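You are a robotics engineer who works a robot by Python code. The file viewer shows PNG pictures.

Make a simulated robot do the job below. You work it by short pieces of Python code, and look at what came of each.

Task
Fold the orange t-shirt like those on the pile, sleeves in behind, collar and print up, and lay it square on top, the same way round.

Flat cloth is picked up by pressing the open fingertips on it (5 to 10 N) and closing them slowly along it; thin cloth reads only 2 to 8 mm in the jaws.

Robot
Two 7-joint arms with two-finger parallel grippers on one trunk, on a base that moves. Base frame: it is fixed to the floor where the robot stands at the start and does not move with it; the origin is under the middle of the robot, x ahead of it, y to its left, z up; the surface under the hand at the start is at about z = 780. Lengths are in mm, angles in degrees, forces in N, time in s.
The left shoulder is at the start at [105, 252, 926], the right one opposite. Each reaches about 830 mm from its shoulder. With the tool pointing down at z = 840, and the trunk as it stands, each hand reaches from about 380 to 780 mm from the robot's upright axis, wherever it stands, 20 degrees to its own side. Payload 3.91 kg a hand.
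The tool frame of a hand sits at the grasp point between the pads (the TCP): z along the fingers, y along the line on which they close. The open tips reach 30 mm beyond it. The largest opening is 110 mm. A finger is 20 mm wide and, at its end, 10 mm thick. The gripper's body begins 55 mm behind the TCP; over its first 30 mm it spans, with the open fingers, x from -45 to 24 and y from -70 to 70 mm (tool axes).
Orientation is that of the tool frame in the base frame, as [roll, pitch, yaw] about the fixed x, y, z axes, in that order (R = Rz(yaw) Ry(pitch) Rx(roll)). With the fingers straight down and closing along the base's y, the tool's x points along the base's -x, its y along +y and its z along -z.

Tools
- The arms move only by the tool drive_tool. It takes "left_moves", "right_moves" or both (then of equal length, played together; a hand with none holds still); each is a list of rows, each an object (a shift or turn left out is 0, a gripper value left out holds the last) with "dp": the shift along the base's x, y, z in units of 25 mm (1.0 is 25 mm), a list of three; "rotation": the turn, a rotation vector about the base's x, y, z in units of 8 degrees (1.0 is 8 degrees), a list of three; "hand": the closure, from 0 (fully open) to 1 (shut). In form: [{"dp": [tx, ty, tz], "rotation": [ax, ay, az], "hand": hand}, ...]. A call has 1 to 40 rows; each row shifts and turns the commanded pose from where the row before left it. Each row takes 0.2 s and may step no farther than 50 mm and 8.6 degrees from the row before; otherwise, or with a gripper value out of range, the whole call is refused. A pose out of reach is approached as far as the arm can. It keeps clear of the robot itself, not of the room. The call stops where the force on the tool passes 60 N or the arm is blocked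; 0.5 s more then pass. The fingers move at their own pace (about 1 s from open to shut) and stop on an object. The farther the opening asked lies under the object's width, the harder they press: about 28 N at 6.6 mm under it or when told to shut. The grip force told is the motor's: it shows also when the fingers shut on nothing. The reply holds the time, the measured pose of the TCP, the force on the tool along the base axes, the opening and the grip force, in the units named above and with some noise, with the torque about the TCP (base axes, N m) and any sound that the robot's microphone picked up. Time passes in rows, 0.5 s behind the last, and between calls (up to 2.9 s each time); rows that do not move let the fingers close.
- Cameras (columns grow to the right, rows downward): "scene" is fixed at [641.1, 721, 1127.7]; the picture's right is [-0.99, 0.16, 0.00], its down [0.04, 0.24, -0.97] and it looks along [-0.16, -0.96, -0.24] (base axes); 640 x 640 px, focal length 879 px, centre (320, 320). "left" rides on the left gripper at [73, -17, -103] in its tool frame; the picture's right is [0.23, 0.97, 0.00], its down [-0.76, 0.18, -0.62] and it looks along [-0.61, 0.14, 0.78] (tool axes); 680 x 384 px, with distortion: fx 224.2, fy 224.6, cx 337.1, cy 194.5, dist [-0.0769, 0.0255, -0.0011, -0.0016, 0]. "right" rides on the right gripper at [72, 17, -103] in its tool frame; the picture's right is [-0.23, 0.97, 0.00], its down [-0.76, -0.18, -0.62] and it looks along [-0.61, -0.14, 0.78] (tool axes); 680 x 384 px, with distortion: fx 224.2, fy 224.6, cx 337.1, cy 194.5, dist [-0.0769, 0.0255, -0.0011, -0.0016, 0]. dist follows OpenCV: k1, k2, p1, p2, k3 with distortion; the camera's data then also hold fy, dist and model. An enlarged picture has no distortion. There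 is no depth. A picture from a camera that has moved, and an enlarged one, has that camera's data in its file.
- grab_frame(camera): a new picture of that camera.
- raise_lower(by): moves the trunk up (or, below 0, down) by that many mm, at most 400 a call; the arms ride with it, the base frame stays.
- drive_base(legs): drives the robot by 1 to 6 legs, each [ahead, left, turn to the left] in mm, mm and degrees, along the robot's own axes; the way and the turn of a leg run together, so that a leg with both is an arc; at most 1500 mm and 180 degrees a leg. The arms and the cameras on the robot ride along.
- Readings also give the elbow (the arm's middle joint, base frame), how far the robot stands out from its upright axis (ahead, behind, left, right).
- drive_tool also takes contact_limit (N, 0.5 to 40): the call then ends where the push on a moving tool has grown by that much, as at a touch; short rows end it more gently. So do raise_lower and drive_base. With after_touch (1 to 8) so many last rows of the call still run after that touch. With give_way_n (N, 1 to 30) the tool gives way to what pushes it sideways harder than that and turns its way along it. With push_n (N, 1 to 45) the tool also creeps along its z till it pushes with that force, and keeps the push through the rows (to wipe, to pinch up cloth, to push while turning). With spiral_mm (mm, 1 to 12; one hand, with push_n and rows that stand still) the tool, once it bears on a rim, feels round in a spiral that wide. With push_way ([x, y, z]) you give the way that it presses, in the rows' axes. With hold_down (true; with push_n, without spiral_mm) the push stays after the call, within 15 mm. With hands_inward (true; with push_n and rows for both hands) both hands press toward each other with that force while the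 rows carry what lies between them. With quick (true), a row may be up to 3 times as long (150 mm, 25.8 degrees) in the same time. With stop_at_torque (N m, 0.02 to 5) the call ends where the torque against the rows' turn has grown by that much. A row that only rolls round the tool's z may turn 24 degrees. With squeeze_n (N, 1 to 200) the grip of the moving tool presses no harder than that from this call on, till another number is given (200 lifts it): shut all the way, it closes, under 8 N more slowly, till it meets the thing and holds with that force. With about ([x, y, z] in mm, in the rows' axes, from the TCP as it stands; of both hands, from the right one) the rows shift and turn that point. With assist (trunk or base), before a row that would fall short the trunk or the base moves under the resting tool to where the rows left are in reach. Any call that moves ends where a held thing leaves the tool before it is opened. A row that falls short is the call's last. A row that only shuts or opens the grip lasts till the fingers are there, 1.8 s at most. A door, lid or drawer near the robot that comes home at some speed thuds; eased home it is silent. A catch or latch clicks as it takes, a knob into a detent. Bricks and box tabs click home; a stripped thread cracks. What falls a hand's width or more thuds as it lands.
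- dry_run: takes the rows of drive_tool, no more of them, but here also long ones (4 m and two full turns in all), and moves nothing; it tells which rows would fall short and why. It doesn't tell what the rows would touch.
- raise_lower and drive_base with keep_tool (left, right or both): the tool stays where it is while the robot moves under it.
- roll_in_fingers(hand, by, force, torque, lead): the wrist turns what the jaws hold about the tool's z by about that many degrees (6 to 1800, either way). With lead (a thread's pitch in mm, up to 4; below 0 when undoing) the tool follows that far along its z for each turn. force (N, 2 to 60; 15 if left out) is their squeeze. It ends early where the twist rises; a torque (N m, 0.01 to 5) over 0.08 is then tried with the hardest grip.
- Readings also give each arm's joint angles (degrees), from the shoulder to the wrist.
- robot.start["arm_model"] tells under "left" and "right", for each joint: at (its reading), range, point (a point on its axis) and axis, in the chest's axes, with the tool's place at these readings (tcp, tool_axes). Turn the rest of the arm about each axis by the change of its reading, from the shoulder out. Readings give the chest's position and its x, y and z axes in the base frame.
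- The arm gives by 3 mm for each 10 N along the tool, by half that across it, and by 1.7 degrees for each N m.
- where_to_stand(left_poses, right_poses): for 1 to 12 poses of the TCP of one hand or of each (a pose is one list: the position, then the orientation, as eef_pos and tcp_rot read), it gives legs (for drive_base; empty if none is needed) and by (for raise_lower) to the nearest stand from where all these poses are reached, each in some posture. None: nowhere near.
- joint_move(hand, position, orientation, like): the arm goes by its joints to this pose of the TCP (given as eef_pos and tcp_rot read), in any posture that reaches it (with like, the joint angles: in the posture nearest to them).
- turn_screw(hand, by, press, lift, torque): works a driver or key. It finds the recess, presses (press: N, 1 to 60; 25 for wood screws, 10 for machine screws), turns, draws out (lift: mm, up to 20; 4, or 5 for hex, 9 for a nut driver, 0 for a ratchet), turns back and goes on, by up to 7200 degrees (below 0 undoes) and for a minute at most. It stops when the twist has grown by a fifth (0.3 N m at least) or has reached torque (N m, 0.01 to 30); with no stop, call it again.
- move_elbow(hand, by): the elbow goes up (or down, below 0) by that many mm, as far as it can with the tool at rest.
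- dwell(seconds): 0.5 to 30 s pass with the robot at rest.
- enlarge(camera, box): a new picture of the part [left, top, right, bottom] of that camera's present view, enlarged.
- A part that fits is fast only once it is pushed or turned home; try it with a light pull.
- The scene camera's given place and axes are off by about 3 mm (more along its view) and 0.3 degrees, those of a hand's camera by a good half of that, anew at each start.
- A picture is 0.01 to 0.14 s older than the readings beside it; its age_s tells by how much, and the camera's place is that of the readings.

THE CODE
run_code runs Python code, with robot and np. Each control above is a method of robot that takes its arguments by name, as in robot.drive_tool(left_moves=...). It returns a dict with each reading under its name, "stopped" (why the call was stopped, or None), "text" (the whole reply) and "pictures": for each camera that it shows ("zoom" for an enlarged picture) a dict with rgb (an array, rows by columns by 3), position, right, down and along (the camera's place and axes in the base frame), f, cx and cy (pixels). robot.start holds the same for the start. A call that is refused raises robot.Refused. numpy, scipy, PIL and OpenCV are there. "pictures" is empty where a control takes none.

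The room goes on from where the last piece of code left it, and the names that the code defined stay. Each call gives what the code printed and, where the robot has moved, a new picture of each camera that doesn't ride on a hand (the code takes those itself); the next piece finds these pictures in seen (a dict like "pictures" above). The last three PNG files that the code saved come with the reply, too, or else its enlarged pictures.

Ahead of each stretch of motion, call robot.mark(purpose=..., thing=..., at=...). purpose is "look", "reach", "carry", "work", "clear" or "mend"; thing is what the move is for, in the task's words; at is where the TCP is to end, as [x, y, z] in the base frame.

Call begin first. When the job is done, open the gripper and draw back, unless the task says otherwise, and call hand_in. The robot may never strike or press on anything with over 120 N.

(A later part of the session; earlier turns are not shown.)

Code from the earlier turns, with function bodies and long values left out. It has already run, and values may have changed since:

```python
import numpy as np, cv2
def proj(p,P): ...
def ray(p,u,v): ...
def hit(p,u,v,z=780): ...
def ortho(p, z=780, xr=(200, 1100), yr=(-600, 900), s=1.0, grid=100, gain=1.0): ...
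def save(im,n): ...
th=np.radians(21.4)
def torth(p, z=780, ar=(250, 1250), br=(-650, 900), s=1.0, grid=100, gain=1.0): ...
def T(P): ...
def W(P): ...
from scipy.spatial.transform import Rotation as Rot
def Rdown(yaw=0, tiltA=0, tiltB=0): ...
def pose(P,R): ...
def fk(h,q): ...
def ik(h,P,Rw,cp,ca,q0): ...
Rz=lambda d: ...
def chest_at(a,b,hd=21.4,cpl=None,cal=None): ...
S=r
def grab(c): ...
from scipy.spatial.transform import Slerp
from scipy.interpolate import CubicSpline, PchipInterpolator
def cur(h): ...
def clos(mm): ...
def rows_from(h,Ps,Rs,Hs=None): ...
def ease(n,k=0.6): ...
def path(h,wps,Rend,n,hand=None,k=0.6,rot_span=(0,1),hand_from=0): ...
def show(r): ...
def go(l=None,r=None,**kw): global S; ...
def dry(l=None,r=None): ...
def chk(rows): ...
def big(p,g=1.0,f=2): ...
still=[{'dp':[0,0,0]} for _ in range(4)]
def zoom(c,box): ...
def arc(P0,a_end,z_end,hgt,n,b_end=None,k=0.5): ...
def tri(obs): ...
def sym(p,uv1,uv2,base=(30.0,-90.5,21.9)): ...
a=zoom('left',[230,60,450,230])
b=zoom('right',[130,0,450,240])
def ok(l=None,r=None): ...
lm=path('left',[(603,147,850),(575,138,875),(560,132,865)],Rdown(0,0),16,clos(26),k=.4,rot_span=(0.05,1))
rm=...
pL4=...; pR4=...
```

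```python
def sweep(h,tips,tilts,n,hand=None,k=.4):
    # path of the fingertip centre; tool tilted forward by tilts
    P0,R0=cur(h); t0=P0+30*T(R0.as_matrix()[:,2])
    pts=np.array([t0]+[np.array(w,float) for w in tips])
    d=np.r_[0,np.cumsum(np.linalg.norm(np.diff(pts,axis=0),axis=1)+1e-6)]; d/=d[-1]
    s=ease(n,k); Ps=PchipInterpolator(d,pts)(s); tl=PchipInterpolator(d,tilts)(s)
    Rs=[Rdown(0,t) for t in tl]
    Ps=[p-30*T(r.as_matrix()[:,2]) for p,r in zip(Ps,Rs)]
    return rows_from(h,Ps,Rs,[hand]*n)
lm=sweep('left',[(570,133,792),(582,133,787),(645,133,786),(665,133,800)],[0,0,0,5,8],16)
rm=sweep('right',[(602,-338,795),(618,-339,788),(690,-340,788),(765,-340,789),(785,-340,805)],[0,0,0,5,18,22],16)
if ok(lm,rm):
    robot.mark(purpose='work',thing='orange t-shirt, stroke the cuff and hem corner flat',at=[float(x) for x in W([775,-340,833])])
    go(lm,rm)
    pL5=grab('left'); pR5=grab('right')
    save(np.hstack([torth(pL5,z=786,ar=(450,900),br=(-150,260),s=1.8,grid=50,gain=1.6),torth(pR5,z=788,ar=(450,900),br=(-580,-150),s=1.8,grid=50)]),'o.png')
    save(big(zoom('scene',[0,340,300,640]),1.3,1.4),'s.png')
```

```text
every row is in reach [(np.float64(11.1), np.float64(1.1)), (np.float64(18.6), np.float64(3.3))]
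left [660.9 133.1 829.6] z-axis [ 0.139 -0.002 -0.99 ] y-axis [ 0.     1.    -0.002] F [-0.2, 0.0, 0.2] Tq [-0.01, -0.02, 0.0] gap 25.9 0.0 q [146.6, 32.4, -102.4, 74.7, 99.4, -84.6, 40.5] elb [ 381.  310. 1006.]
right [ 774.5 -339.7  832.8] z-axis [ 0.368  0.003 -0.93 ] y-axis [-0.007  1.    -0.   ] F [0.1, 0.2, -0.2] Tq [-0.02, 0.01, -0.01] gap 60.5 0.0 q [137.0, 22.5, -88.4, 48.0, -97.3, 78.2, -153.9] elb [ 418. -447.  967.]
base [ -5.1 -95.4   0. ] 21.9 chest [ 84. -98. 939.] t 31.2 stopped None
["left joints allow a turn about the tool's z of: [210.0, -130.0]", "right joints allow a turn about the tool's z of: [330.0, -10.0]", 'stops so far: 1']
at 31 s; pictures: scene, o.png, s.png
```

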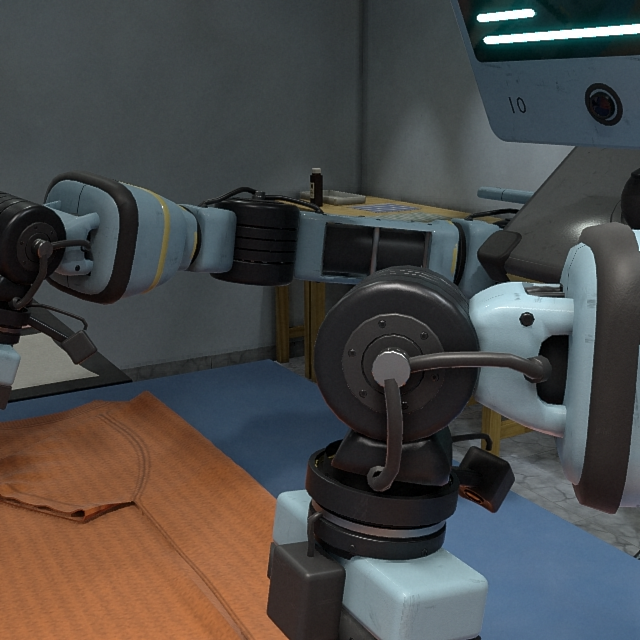

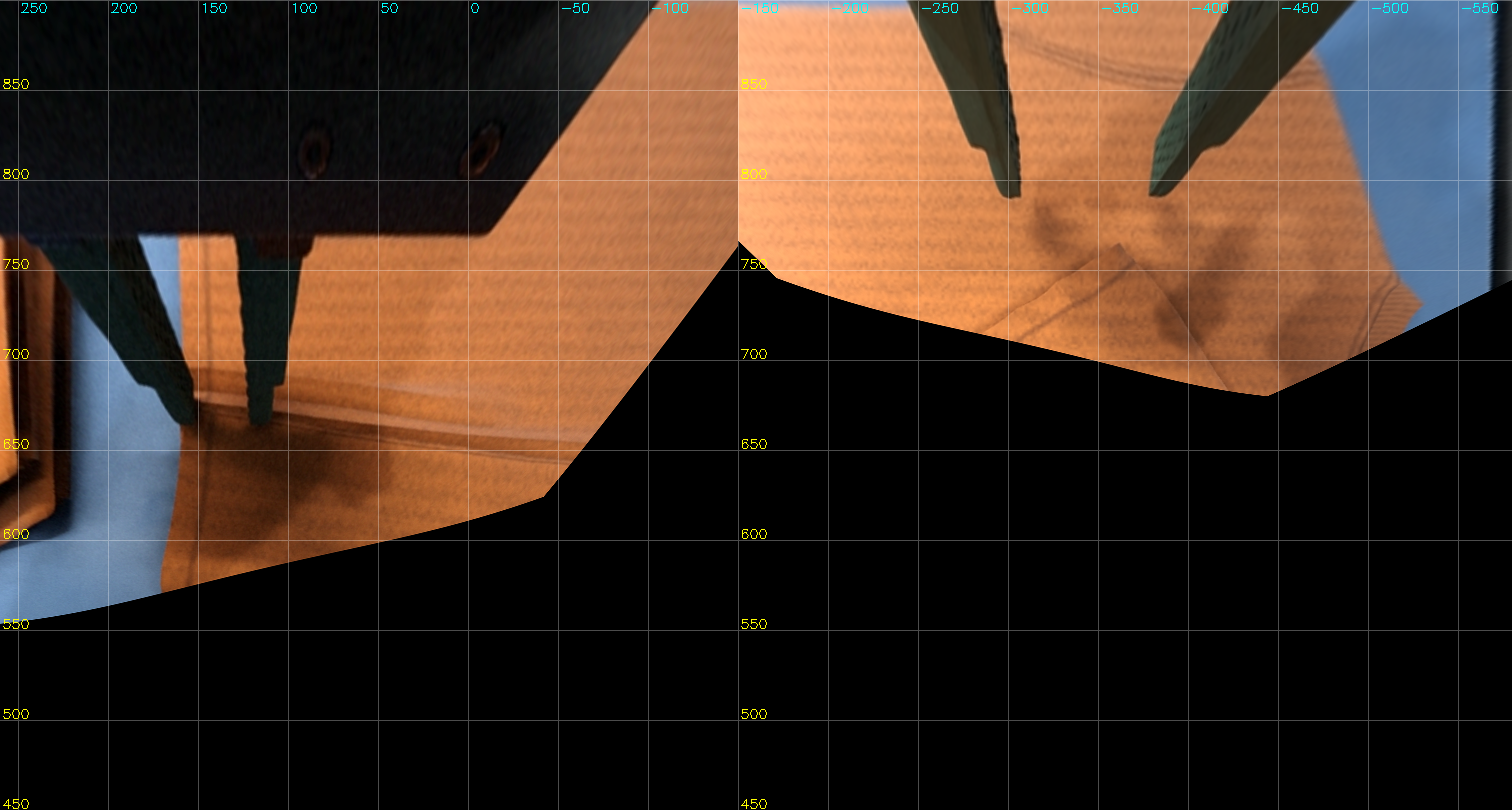

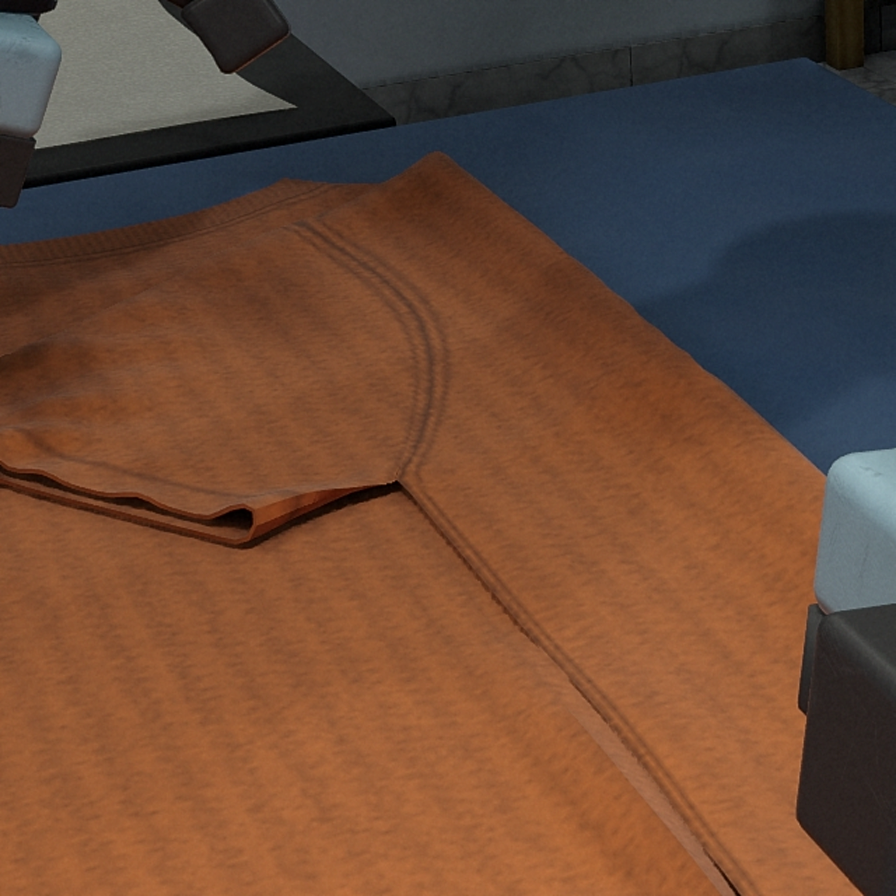

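```python
save(big(pL5,1.6),'l.png')
save(big(zoom('left',[200,0,560,230]),1.7,2),'l2.png')
save(big(pR5,1),'r.png')
```

```text
at 31 s; pictures: l.png, l2.png, r.png
```

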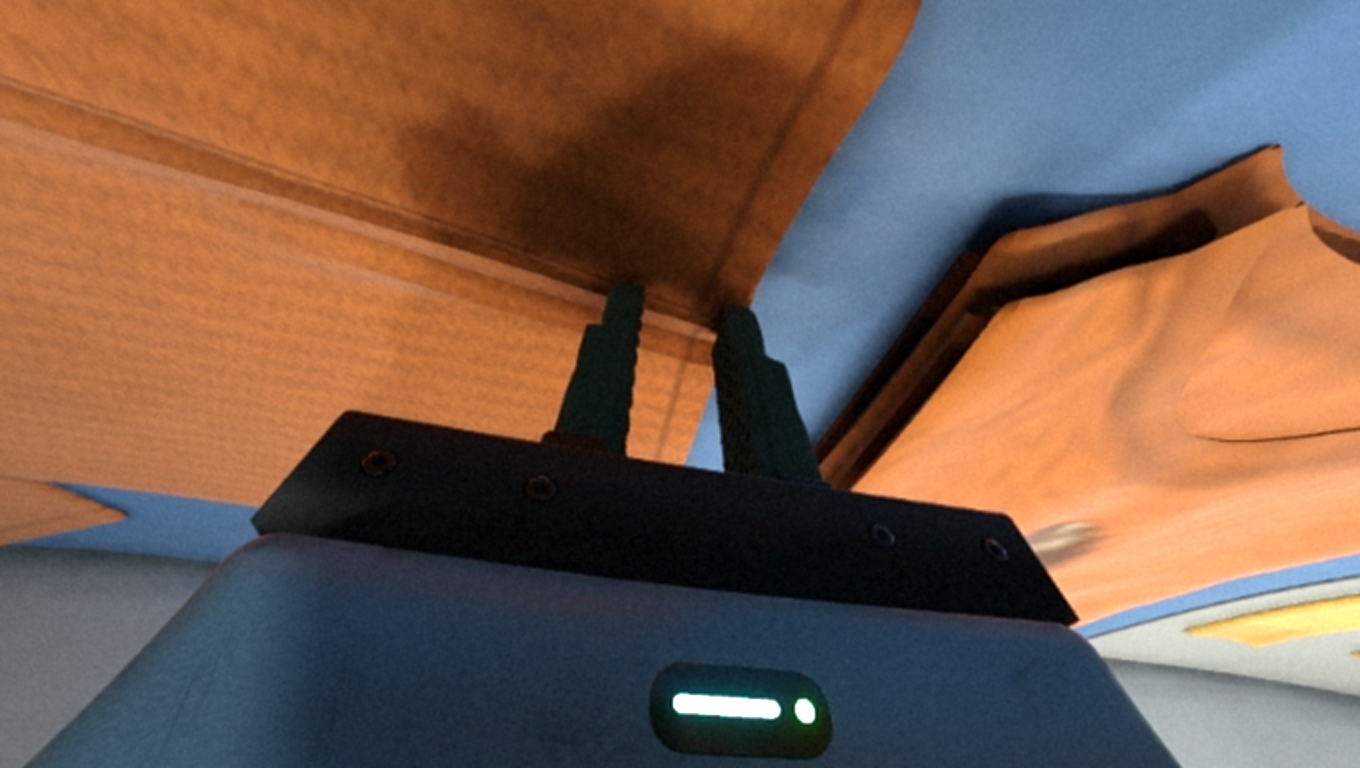

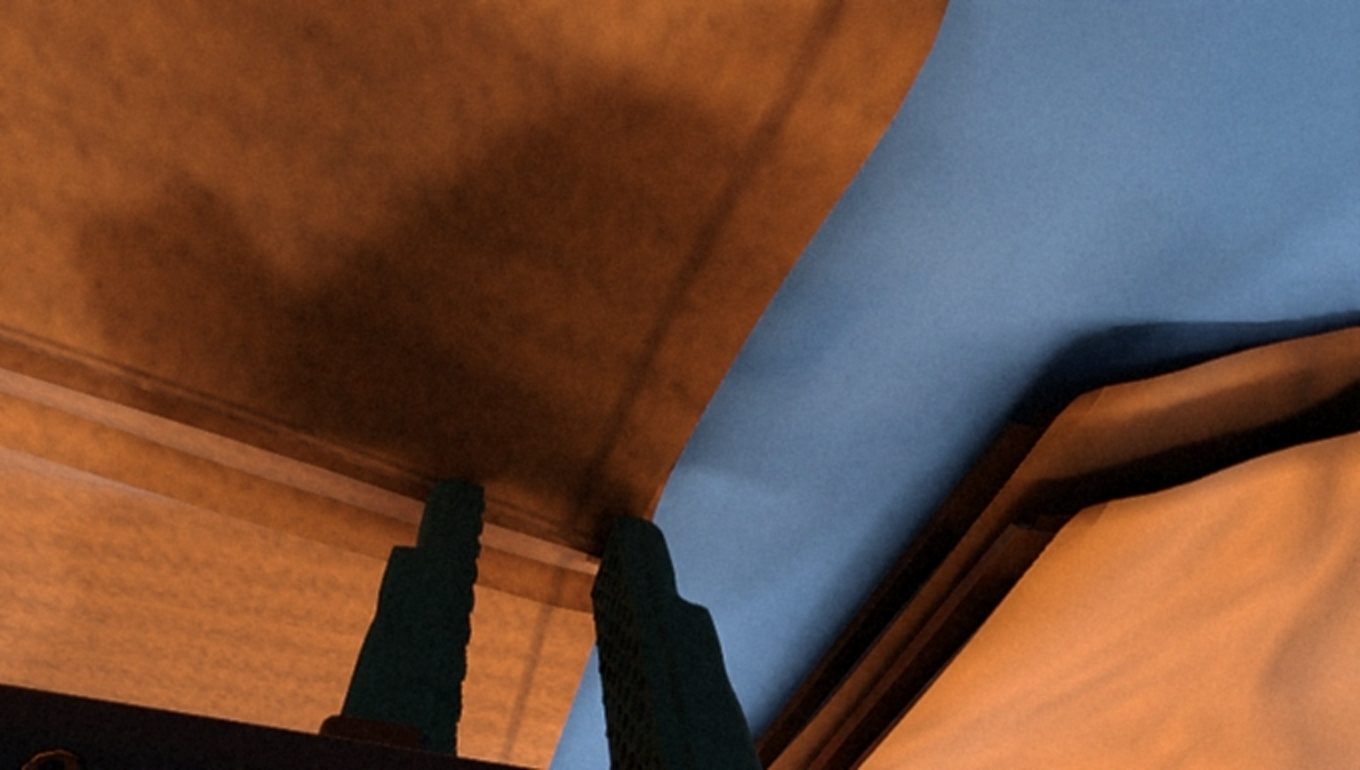

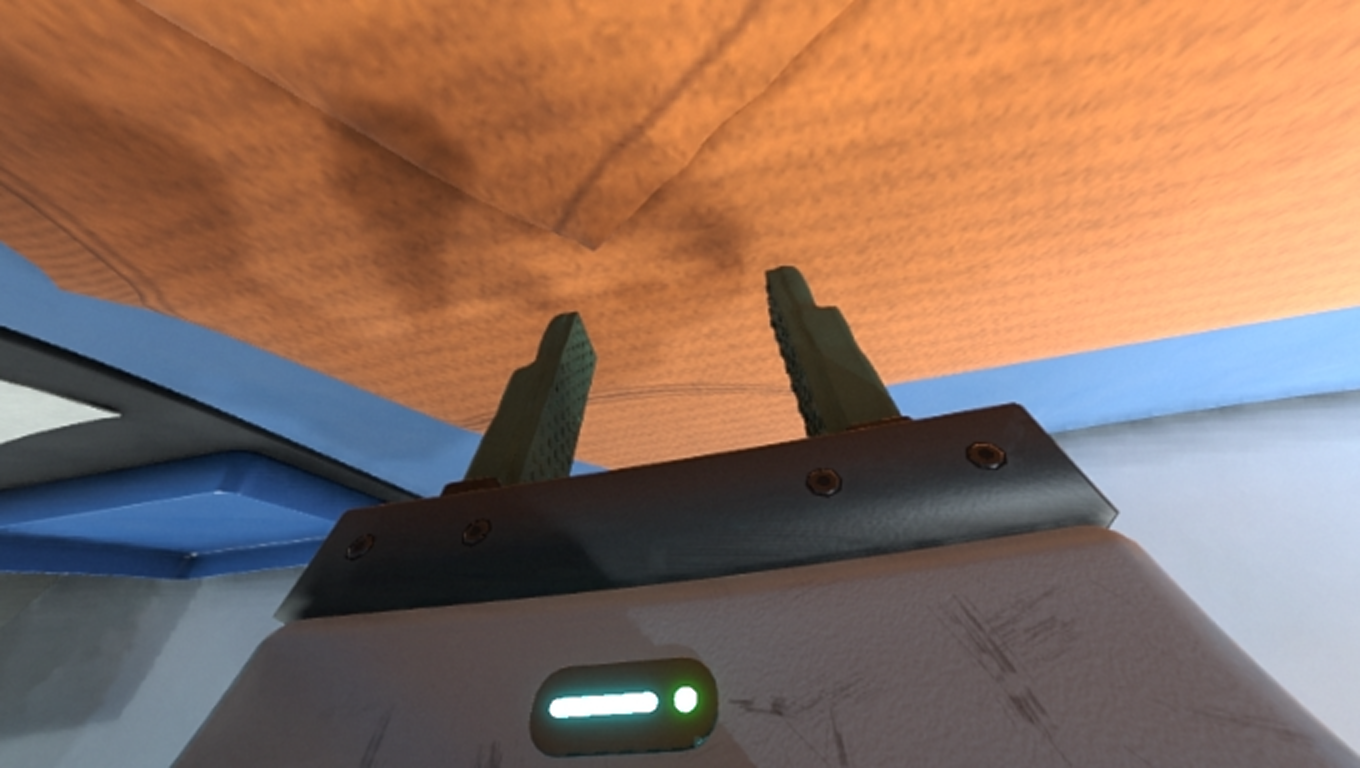

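```python
lm=path('left',[(630,133,842),(596,133,840)],Rdown(0,0),6)
if ok(lm):
    robot.mark(purpose='mend',thing='orange t-shirt, draw the hem end straight',at=[float(x) for x in W([550,133,816])])
    go(lm)
    pL6=grab('left')
    save(torth(pL6,z=788,ar=(480,780),br=(-200,260),s=3,grid=20,gain=1.6),'o.png')
```

```text
every row is in reach [(np.float64(14.3), np.float64(1.7))]
left [595.6 133.7 840.6] z-axis [ 0.007  0.    -1.   ] y-axis [-0.  1.  0.] F [0.5, -0.1, 0.1] Tq [0.02, 0.07, 0.0] gap 25.9 0.1 q [149.3, 37.8, -101.8, 86.2, 105.0, -91.2, 46.6] elb [ 363.  337. 1015.]
right [ 774.3 -340.   832.7] z-axis [ 0.368  0.002 -0.93 ] y-axis [-0.005  1.     0.   ] F [0.0, 0.2, 0.1] Tq [-0.02, 0.01, 0.0] gap 60.5 0.0 q [136.9, 22.6, -88.4, 48.0, -97.3, 78.2, -153.9] elb [ 418. -447.  967.]
base [ -5.1 -95.4   0. ] 21.9 chest [ 84. -98. 939.] t 32.8 stopped None
["left joints allow a turn about the tool's z of: [220.0, -130.0]", 'stops so far: 1']
at 33 s; pictures: scene, o.png
```

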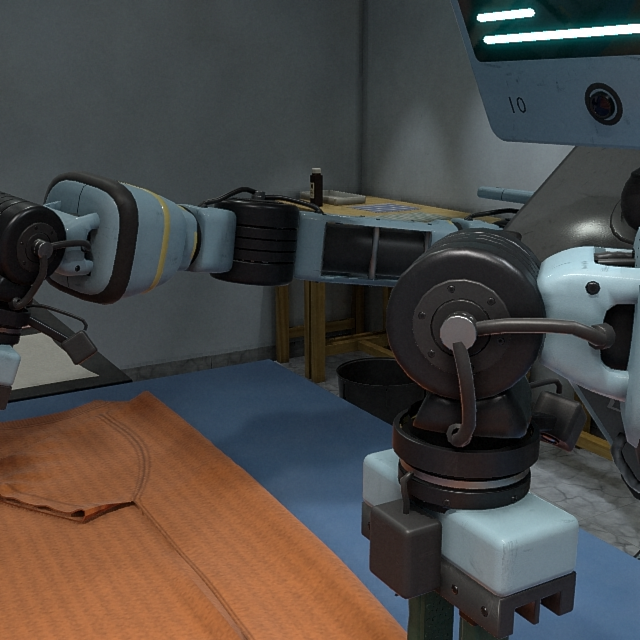

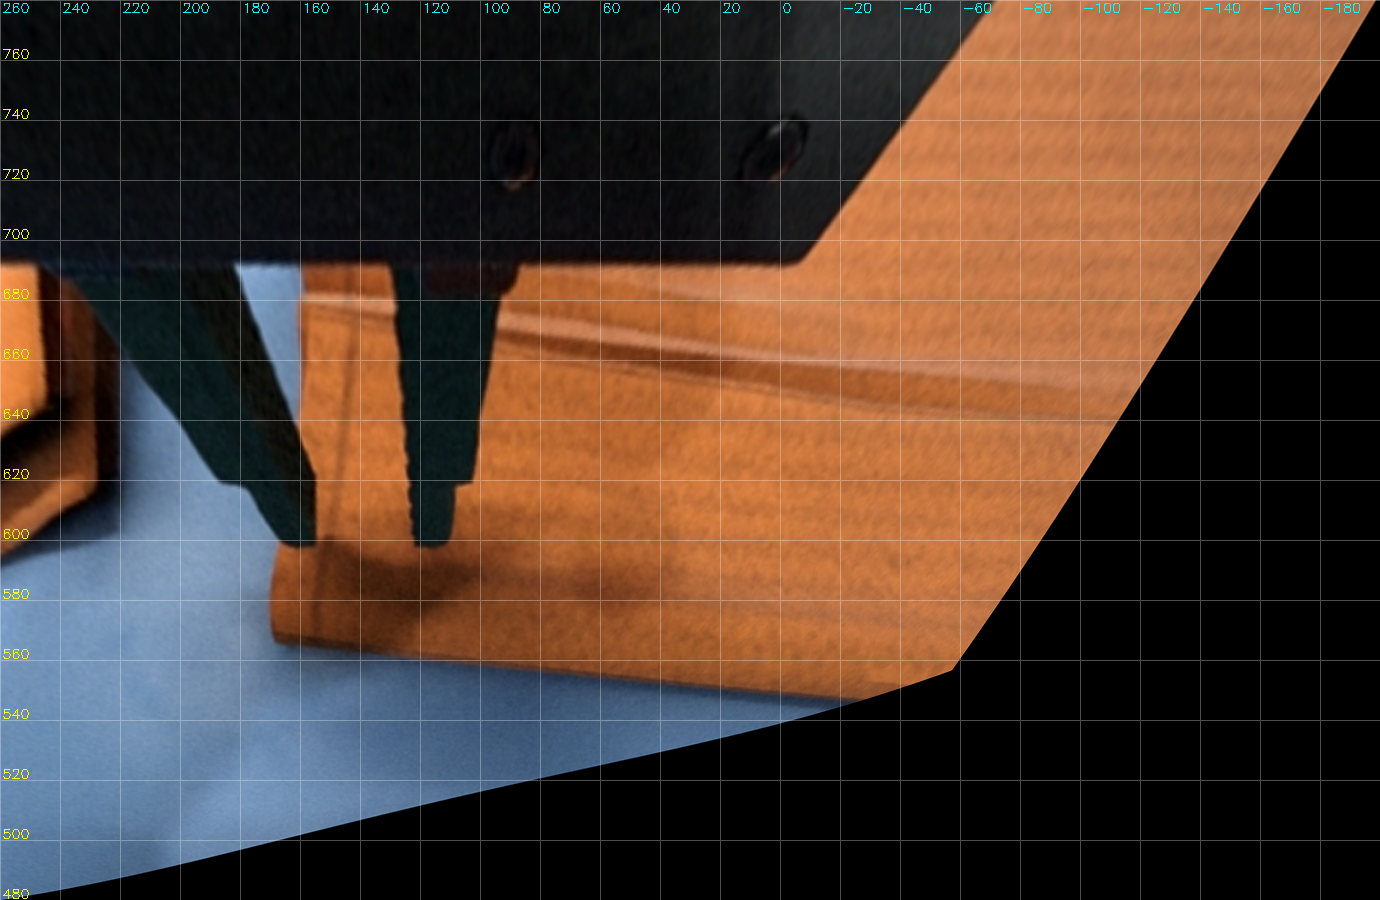

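```python
lm=path('left',[(596,133,819)],Rdown(0,0),3)
go(lm)
d=W([-40,-3,0])/25
rows=[{'dp':[0,0,0]}]*3+[{'dp':[float(x) for x in d*w]} for w in(.1,.18,.22,.22,.18,.1)]
go(rows,push_n=3)
pL6=grab('left')
save(torth(pL6,z=788,ar=(480,780),br=(-200,260),s=3,grid=20,gain=1.6),'o.png')
save(big(zoom('scene',[0,340,400,640]),1.3,1.4),'s.png')
```

```text
left [596.5 132.7 818.6] z-axis [-0.007 -0.002 -1.   ] y-axis [-0.     1.    -0.002] F [0.3, 0.0, 0.1] Tq [0.0, 0.04, 0.0] gap 25.9 0.1 q [147.7, 37.6, -103.3, 86.4, 104.6, -89.1, 46.5] elb [ 366.  337. 1007.]
right [ 774.4 -340.1  832.7] z-axis [ 0.368  0.002 -0.93 ] y-axis [-0.005  1.     0.   ] F [0.2, 0.3, 0.2] Tq [-0.04, 0.03, -0.01] gap 60.5 0.1 q [136.9, 22.6, -88.4, 48.0, -97.3, 78.2, -153.9] elb [ 418. -447.  967.]
base [ -5.1 -95.4   0. ] 21.9 chest [ 84. -98. 940.] t 34.0 stopped None
["left joints allow a turn about the tool's z of: [220.0, -130.0]", 'stops so far: 1']
left [556.4 129.5 814.2] z-axis [-0.005 -0.002 -1.   ] y-axis [-0.     1.    -0.002] F [1.1, 0.4, 2.7] Tq [0.04, -0.04, 0.01] gap 25.9 0.1 q [148.3, 42.3, -102.5, 97.5, 103.8, -88.6, 53.1] elb [ 350.  358. 1005.]
right [ 774.4 -340.2  832.7] z-axis [ 0.368  0.002 -0.93 ] y-axis [-0.005  1.     0.   ] F [0.2, 0.1, 0.2] Tq [-0.01, 0.04, 0.0] gap 60.5 0.1 q [136.9, 22.6, -88.4, 48.0, -97.3, 78.2, -153.9] elb [ 418. -447.  967.]
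base [ -5.1 -95.4   0. ] 21.9 chest [ 84. -98. 940.] t 36.1 stopped None
["left joints allow a turn about the tool's z of: [220.0, -120.0]", 'stops so far: 1']
at 36 s; pictures: scene, o.png, s.png
```

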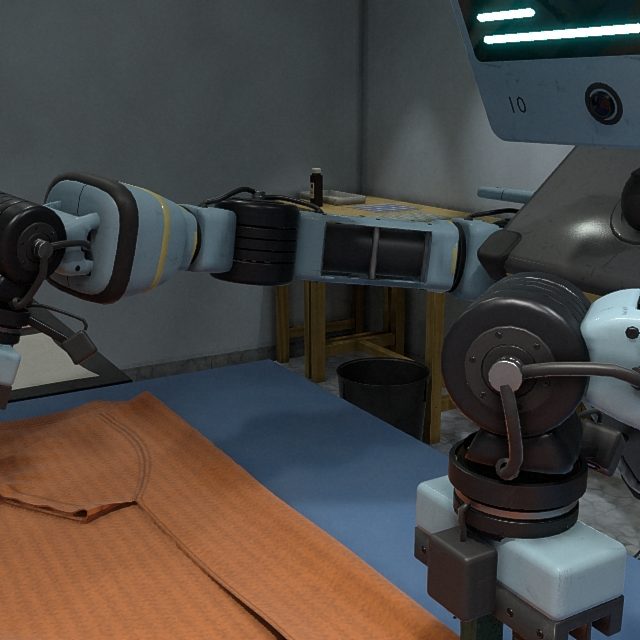

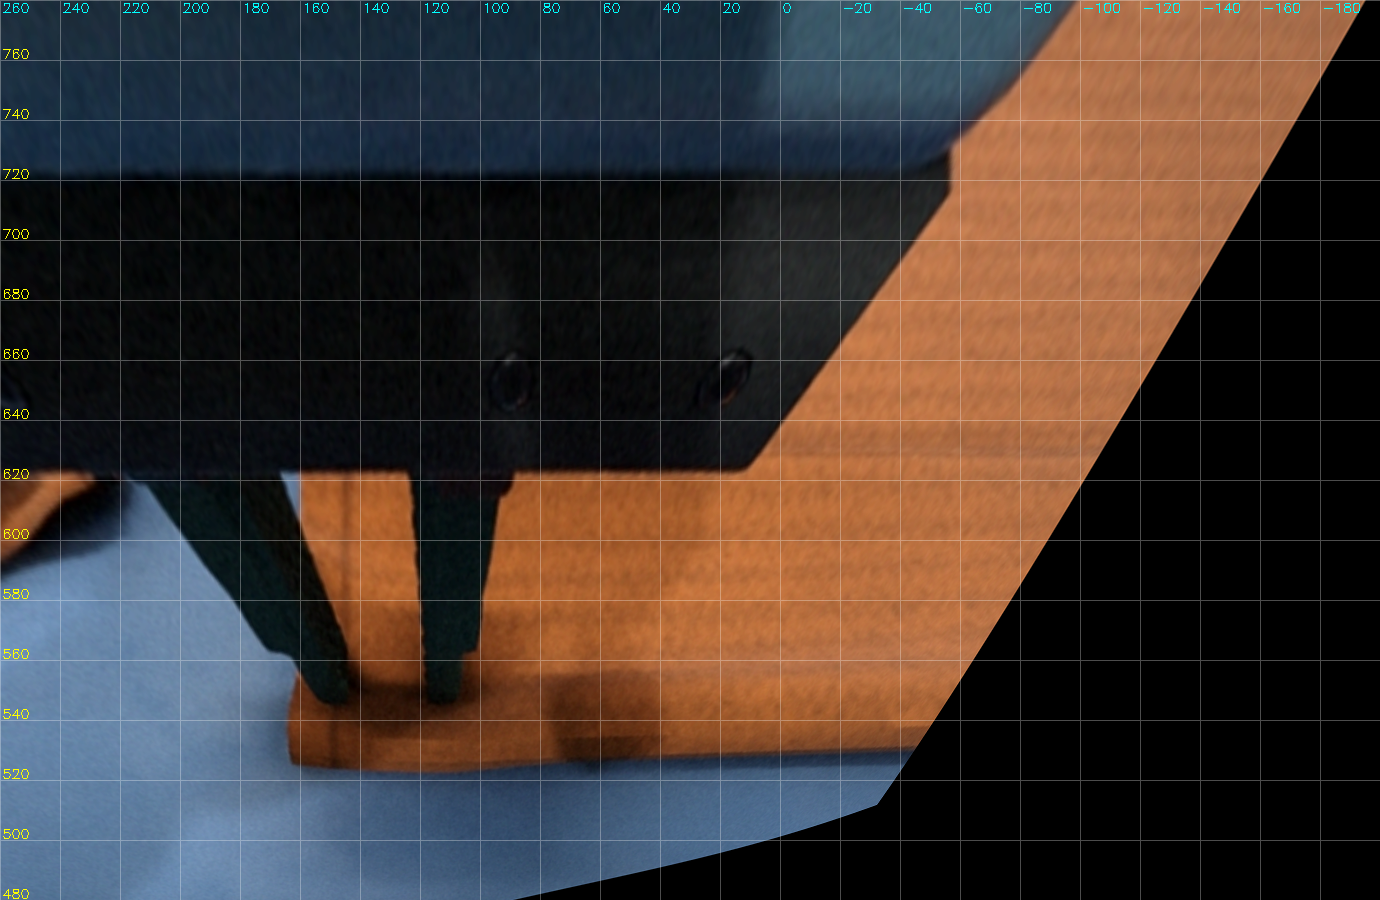

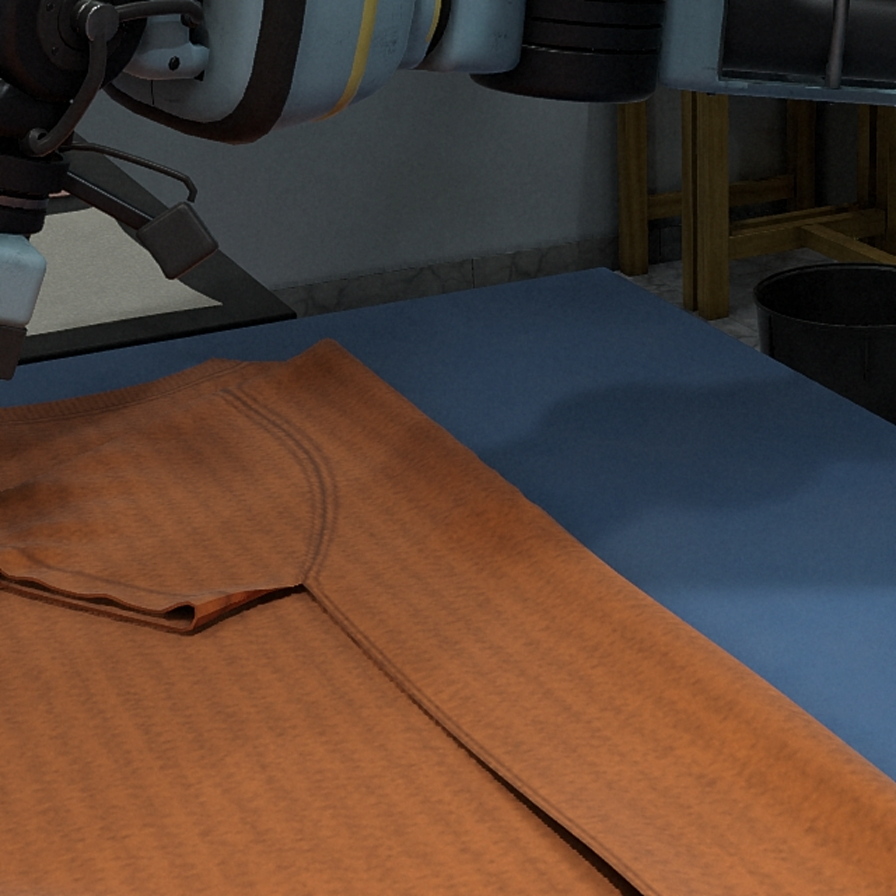

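```python
def Rt(head=0,tilt=0,roll=0):
    # tips point along heading 'head' (table axes) by 'tilt'; roll about the tool (0: camera on the underside/behind)
    R0=Rot.from_euler('xyz',[180,0,180],degrees=True)
    return Rot.from_euler('z',np.degrees(th)+head,degrees=True)*Rot.from_euler('y',-tilt,degrees=True)*Rot.from_euler('z',roll,degrees=True)*R0
def tcp(tip,Rr): return np.array(tip,float)-30*T(Rr.as_matrix()[:,2])
def test(h,seq,c,A,q):
    for tip,Rr in seq:
        q,e,er=ik(h,W(tcp(tip,Rr)),Rr.as_matrix(),c,A,q); print('  ',h,np.round(tip),q.round().astype(int).tolist(),round(e),round(er))
    return q
for ab,bb in((165,-95),(165,-60)):
  c,A=chest_at(ab,bb)
  for hd,ro in((0,0),(-15,0),(0,-180)):
    print(ab,bb,hd,ro)
    q0=np.array(S['right_joint angles']); q0[6]-=ro
    test('right',[((1010,-345,786),Rt(hd,38,ro)),((805,-345,960),Rt(hd,40,ro)),((600,-345,805),Rt(hd,42,ro))],c,A,q0)
  test('left',[((905,135,786),Rt(0,20)),((805,135,860),Rt(0,30)),((705,135,800),Rt(0,40))],c,A,np.array(S['left_joint angles']))
```

```text
165 -95 0 0
   right [1010 -345  786] [133, 24, -90, 50, -107, 59, -149] 0 0
   right [ 805 -345  960] [152, 49, -83, 104, -103, 86, -125] 0 0
   right [ 600 -345  805] [99, 52, -37, 141, -118, 112, -114] 62 7
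165 -95 -15 0
   right [1010 -345  786] [134, 19, -93, 47, -113, 64, -131] 0 0
   right [ 805 -345  960] [154, 44, -87, 102, -107, 94, -109] 0 0
   right [ 600 -345  805] [127, 51, -71, 141, -115, 112, -84] 55 6
165 -95 0 -180
   right [1010 -345  786] [133, 24, -90, 50, -107, 59, 31] 0 0
   right [ 805 -345  960] [152, 49, -83, 104, -103, 86, 55] 0 0
   right [ 600 -345  805] [99, 52, -37, 141, -118, 112, 66] 62 7
   left [905 135 786] [144, 30, -104, 68, 92, -73, 39] 0 0
   left [805 135 860] [155, 46, -101, 104, 83, -76, 59] 0 0
   left [705 135 800] [150, 58, -104, 136, 60, -77, 82] 0 0
165 -60 0 0
   right [1010 -345  786] [132, 27, -89, 50, -106, 59, -153] 0 0
   right [ 805 -345  960] [151, 53, -82, 104, -102, 85, -130] 0 0
   right [ 600 -345  805] [85, 57, -20, 141, -116, 109, -125] 60 7
165 -60 -15 0
   right [1010 -345  786] [134, 23, -93, 47, -113, 63, -134] 0 0
   right [ 805 -345  960] [154, 48, -86, 103, -107, 93, -114] 0 0
   right [ 600 -345  805] [113, 58, -55, 141, -117, 112, -96] 58 7
165 -60 0 -180
   right [1010 -345  786] [132, 27, -89, 50, -106, 59, 27] 0 0
   right [ 805 -345  960] [151, 53, -82, 104, -102, 85, 50] 0 0
   right [ 600 -345  805] [87, 60, -23, 141, -115, 106, 57] 60 7
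   left [905 135 786] [144, 26, -104, 67, 91, -73, 42] 0 0
   left [805 135 860] [155, 41, -102, 103, 83, -76, 63] 0 0
   left [705 135 800] [150, 51, -104, 135, 61, -79, 88] 0 0
at 36 s; pictures: none, as the robot has not moved
```

```python
def fly(h,tips,Rend,n,hand=None,k=.5,rot_span=(0,1),hand_from=0):
    # smooth path of the fingertip centre through tips
    P0,R0=cur(h); t0=P0+30*T(R0.as_matrix()[:,2])
    pts=np.array([t0]+[np.array(w,float) for w in tips])
    d=np.r_[0,np.cumsum(np.linalg.norm(np.diff(pts,axis=0),axis=1)+1e-6)]; d/=d[-1]
    s=ease(n,k); Ps=PchipInterpolator(d,pts)(s)
    Rend=R0 if Rend is None else Rend
    sl=Slerp([0,1],Rot.concatenate([R0,Rend]))
    Rs=[sl(float(np.clip((x-rot_span[0])/(rot_span[1]-rot_span[0]),0,1))) for x in s]
    return rows_from(h,[tcp(p,r) for p,r in zip(Ps,Rs)],Rs,[hand if i>=hand_from else None for i in range(n)])
lm=fly('left',[(560,130,815),(640,133,850),(760,137,860)],Rt(0,20),9,clos(36),rot_span=(.15,1),hand_from=3)
rm=fly('right',[(815,-342,845),(850,-345,870)],Rt(0,40),9,clos(36))
if ok(lm,rm):
    robot.mark(purpose='reach',thing='orange t-shirt, far sleeve and hem corner',at=[float(x) for x in W([990,-345,809])])
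    go(lm,rm)
    pL7=grab('left'); pR7=grab('right')
    S=robot.drive_base(legs=[[140,0,0]]); show(S)
    pL8=grab('left'); pR8=grab('right')
    save(np.hstack([torth(pL8,z=783,ar=(780,1100),br=(-100,260),s=2,grid=20,gain=1.6),torth(pR8,z=783,ar=(780,1100),br=(-540,-160),s=2,grid=20)]),'o.png')
    save(big(pR8),'r.png'); save(big(pR7),'r7.png')
```

```text
every row is in reach [(np.float64(37.0), np.float64(3.4)), (np.float64(11.5), np.float64(2.6))]
left [750.  137.1 887.8] z-axis [ 0.339  0.003 -0.941] y-axis [-0.001  1.     0.003] F [-0.2, 0.1, -0.2] Tq [0.0, -0.04, -0.01] gap 36.0 0.2 q [147.8, 21.6, -100.8, 50.3, 96.1, -80.1, 27.9] elb [ 404.  252. 1018.]
right [ 831.  -344.9  892.7] z-axis [ 0.644 -0.004 -0.765] y-axis [0.007 1.    0.   ] F [0.3, 0.0, 0.1] Tq [0.0, 0.03, 0.01] gap 36.4 0.0 q [139.7, 20.5, -87.7, 42.9, -104.6, 64.0, -153.9] elb [ 420. -436.  981.]
base [ -5.1 -95.4   0. ] 21.9 chest [ 84. -98. 937.] t 38.6 stopped None
["left joints allow a turn about the tool's z of: [200.0, -140.0]", "right joints allow a turn about the tool's z of: [330.0, -10.0]", 'stops so far: 1']
left [891.4 138.5 886.5] z-axis [ 0.339  0.003 -0.941] y-axis [-0.001  1.     0.003] F [-0.1, 0.0, 0.1] Tq [0.01, -0.02, 0.01] gap 36.0 0.0 q [147.8, 21.7, -100.8, 50.4, 96.0, -80.0, 27.9] elb [ 544.  253. 1018.]
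right [ 972.4 -343.6  892.2] z-axis [ 0.643 -0.004 -0.766] y-axis [0.007 1.    0.   ] F [0.1, 0.1, 0.0] Tq [-0.02, 0.01, 0.0] gap 36.4 0.1 q [139.7, 20.4, -87.7, 42.9, -104.6, 64.1, -153.9] elb [ 560. -434.  981.]
base [136.1 -98.9   0. ] 21.7 chest [226. -97. 937.] t 40.2 stopped None
['stops so far: 1']
at 40 s; pictures: scene, o.png, r.png, r7.png
```

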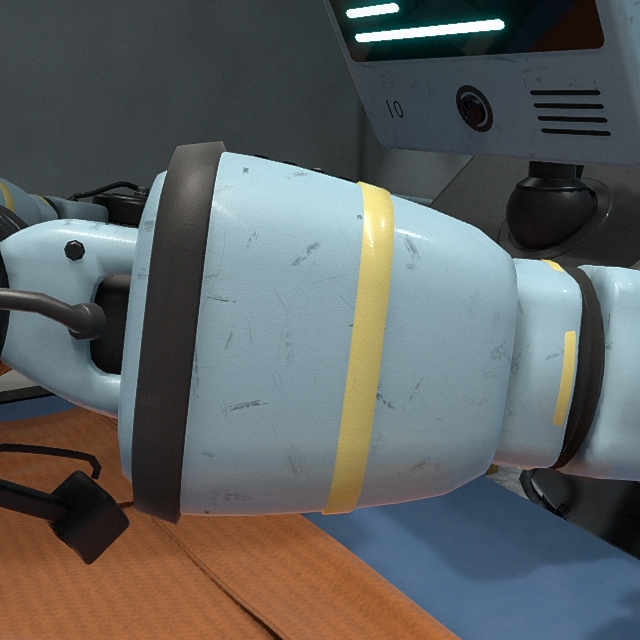

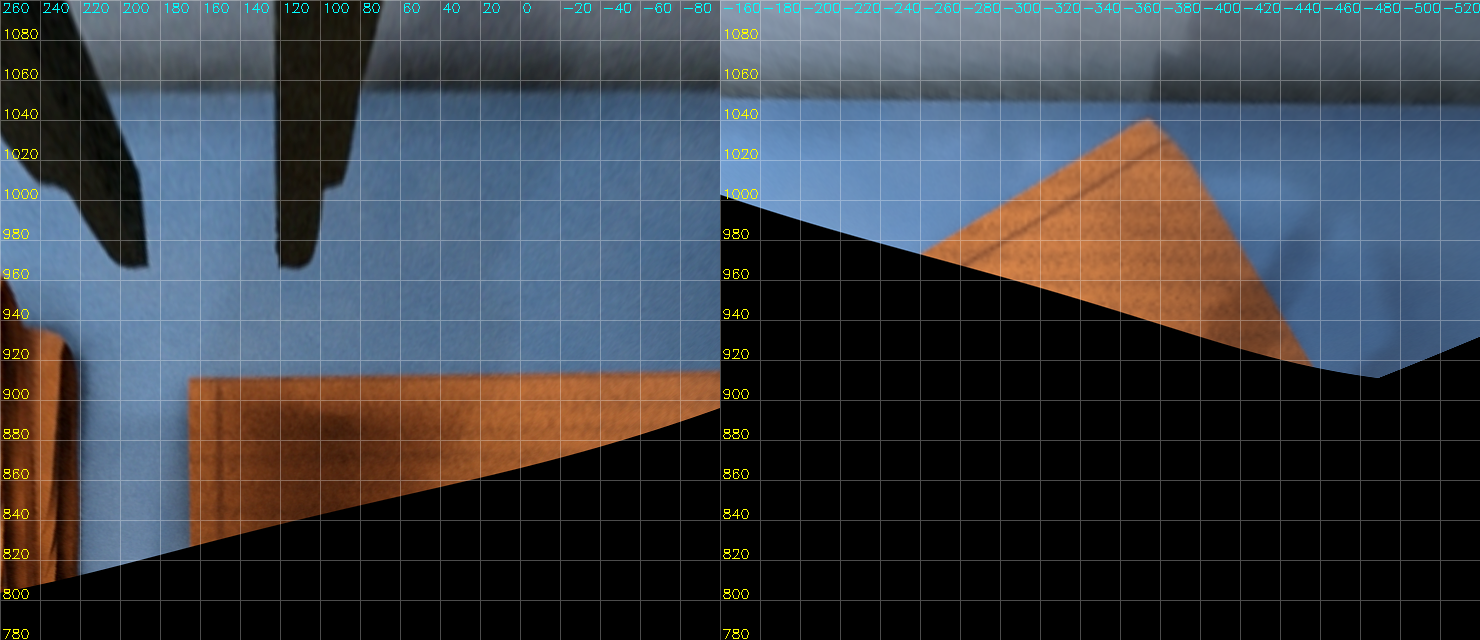

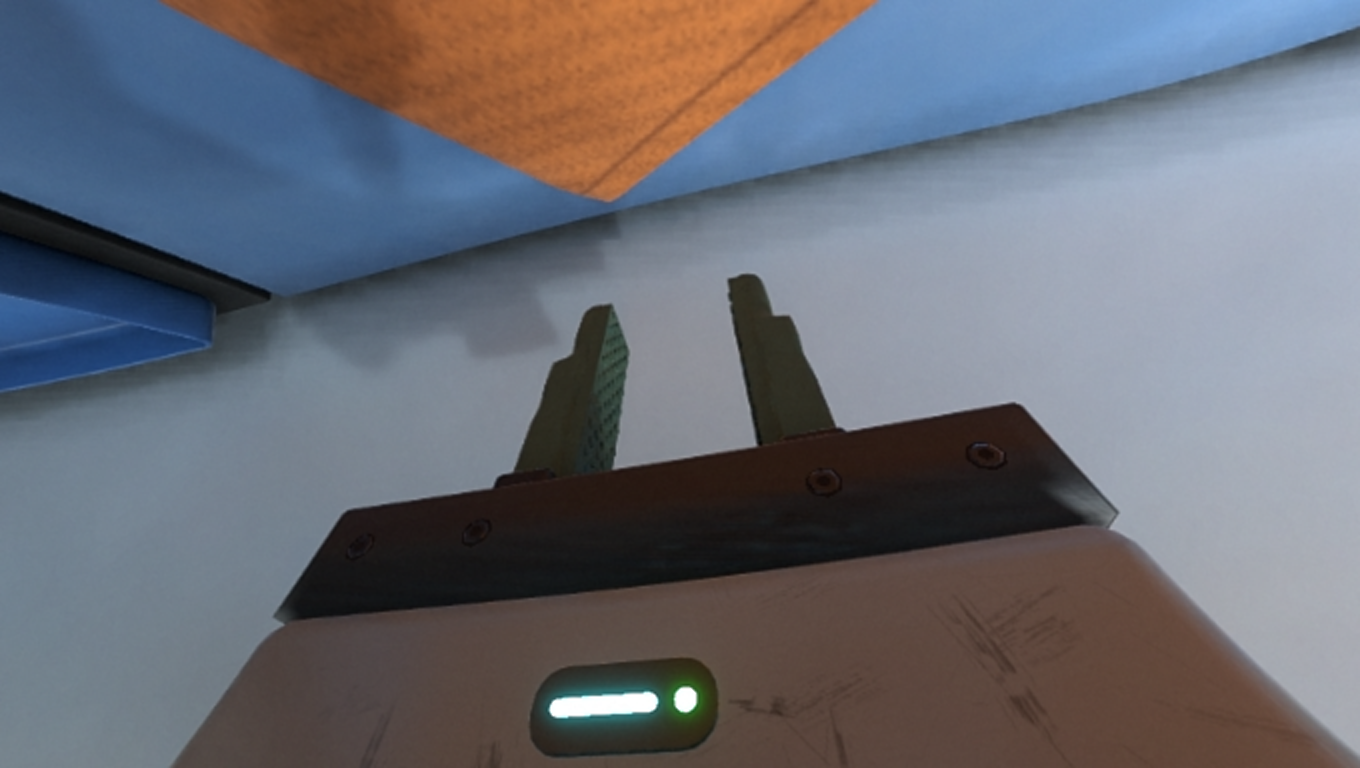

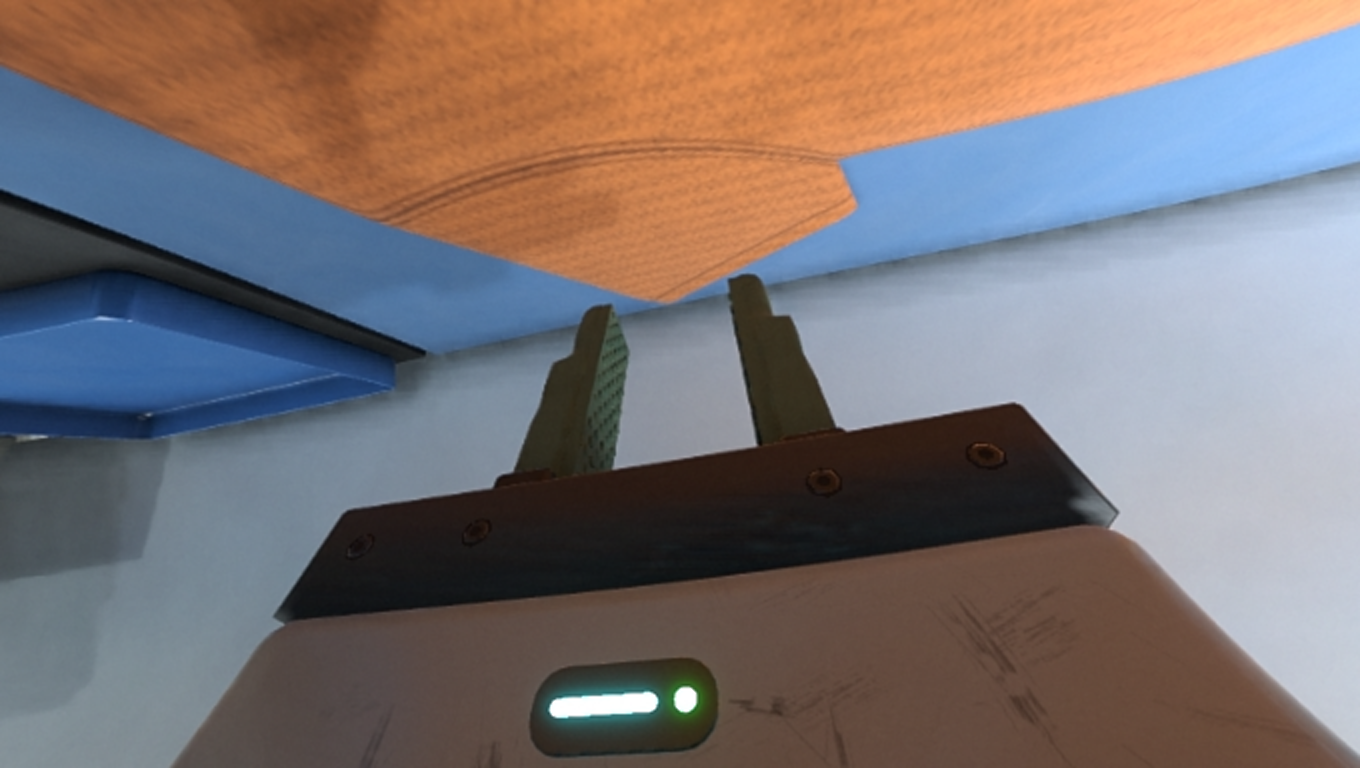

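```python
save(torth(pR7,z=783,ar=(780,1100),br=(-540,-100),s=3,grid=20),'o.png')
lm=fly('left',[(906,141,790)],Rt(0,20),6,clos(32))
rm=fly('right',[(1020,-364,793)],Rt(0,44),6,clos(32))
if ok(lm,rm):
    go(lm,rm)
    go(still,still,push_n=7,push_way=[0,0,-1])
    a=zoom('left',[230,60,450,230]); b=zoom('right',[230,60,450,230])
    save(np.vstack([big(a,1.7,1.5),big(b,1,1.5)]),'z.png')
```

```text
every row is in reach [(np.float64(14.3), np.float64(0.1)), (np.float64(17.6), np.float64(0.8))]
left [894.3 140.5 818.9] z-axis [ 0.339  0.005 -0.941] y-axis [-0.002  1.     0.005] F [-0.2, 0.2, 0.3] Tq [-0.03, -0.01, -0.01] gap 32.0 0.1 q [141.7, 24.0, -100.9, 55.0, 92.0, -74.4, 31.0] elb [549. 266. 984.]
right [ 999.4 -364.3  815.1] z-axis [ 0.696  0.001 -0.718] y-axis [-0.002  1.     0.   ] F [0.1, 0.1, 0.1] Tq [-0.01, 0.02, 0.0] gap 32.4 0.1 q [131.8, 20.1, -88.2, 38.0, -107.0, 51.4, -156.5] elb [ 566. -433.  936.]
base [136.6 -98.9   0. ] 21.7 chest [226. -97. 937.] t 42.5 stopped None
["left joints allow a turn about the tool's z of: [200.0, -140.0]", "right joints allow a turn about the tool's z of: [340.0, -10.0]", 'stops so far: 1']
left [894.  140.4 812.3] z-axis [ 0.344  0.005 -0.939] y-axis [-0.002  1.     0.005] F [0.4, 1.0, 4.9] Tq [0.06, -0.06, -0.01] gap 32.0 0.1 q [141.0, 24.3, -100.9, 55.6, 91.4, -73.6, 31.4] elb [548. 267. 980.]
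right [ 998.9 -364.   807.5] z-axis [ 0.7    0.003 -0.714] y-axis [-0.003  1.     0.001] F [1.2, -0.2, 5.5] Tq [0.04, -0.08, -0.01] gap 32.4 0.1 q [131.0, 20.3, -88.4, 38.5, -107.5, 50.4, -155.7] elb [ 566. -433.  932.]
base [136.6 -98.9   0. ] 21.7 chest [225. -97. 938.] t 43.6 stopped None
["left joints allow a turn about the tool's z of: [200.0, -140.0]", "right joints allow a turn about the tool's z of: [340.0, -10.0]", 'stops so far: 1']
at 44 s; pictures: scene, o.png, z.png
```

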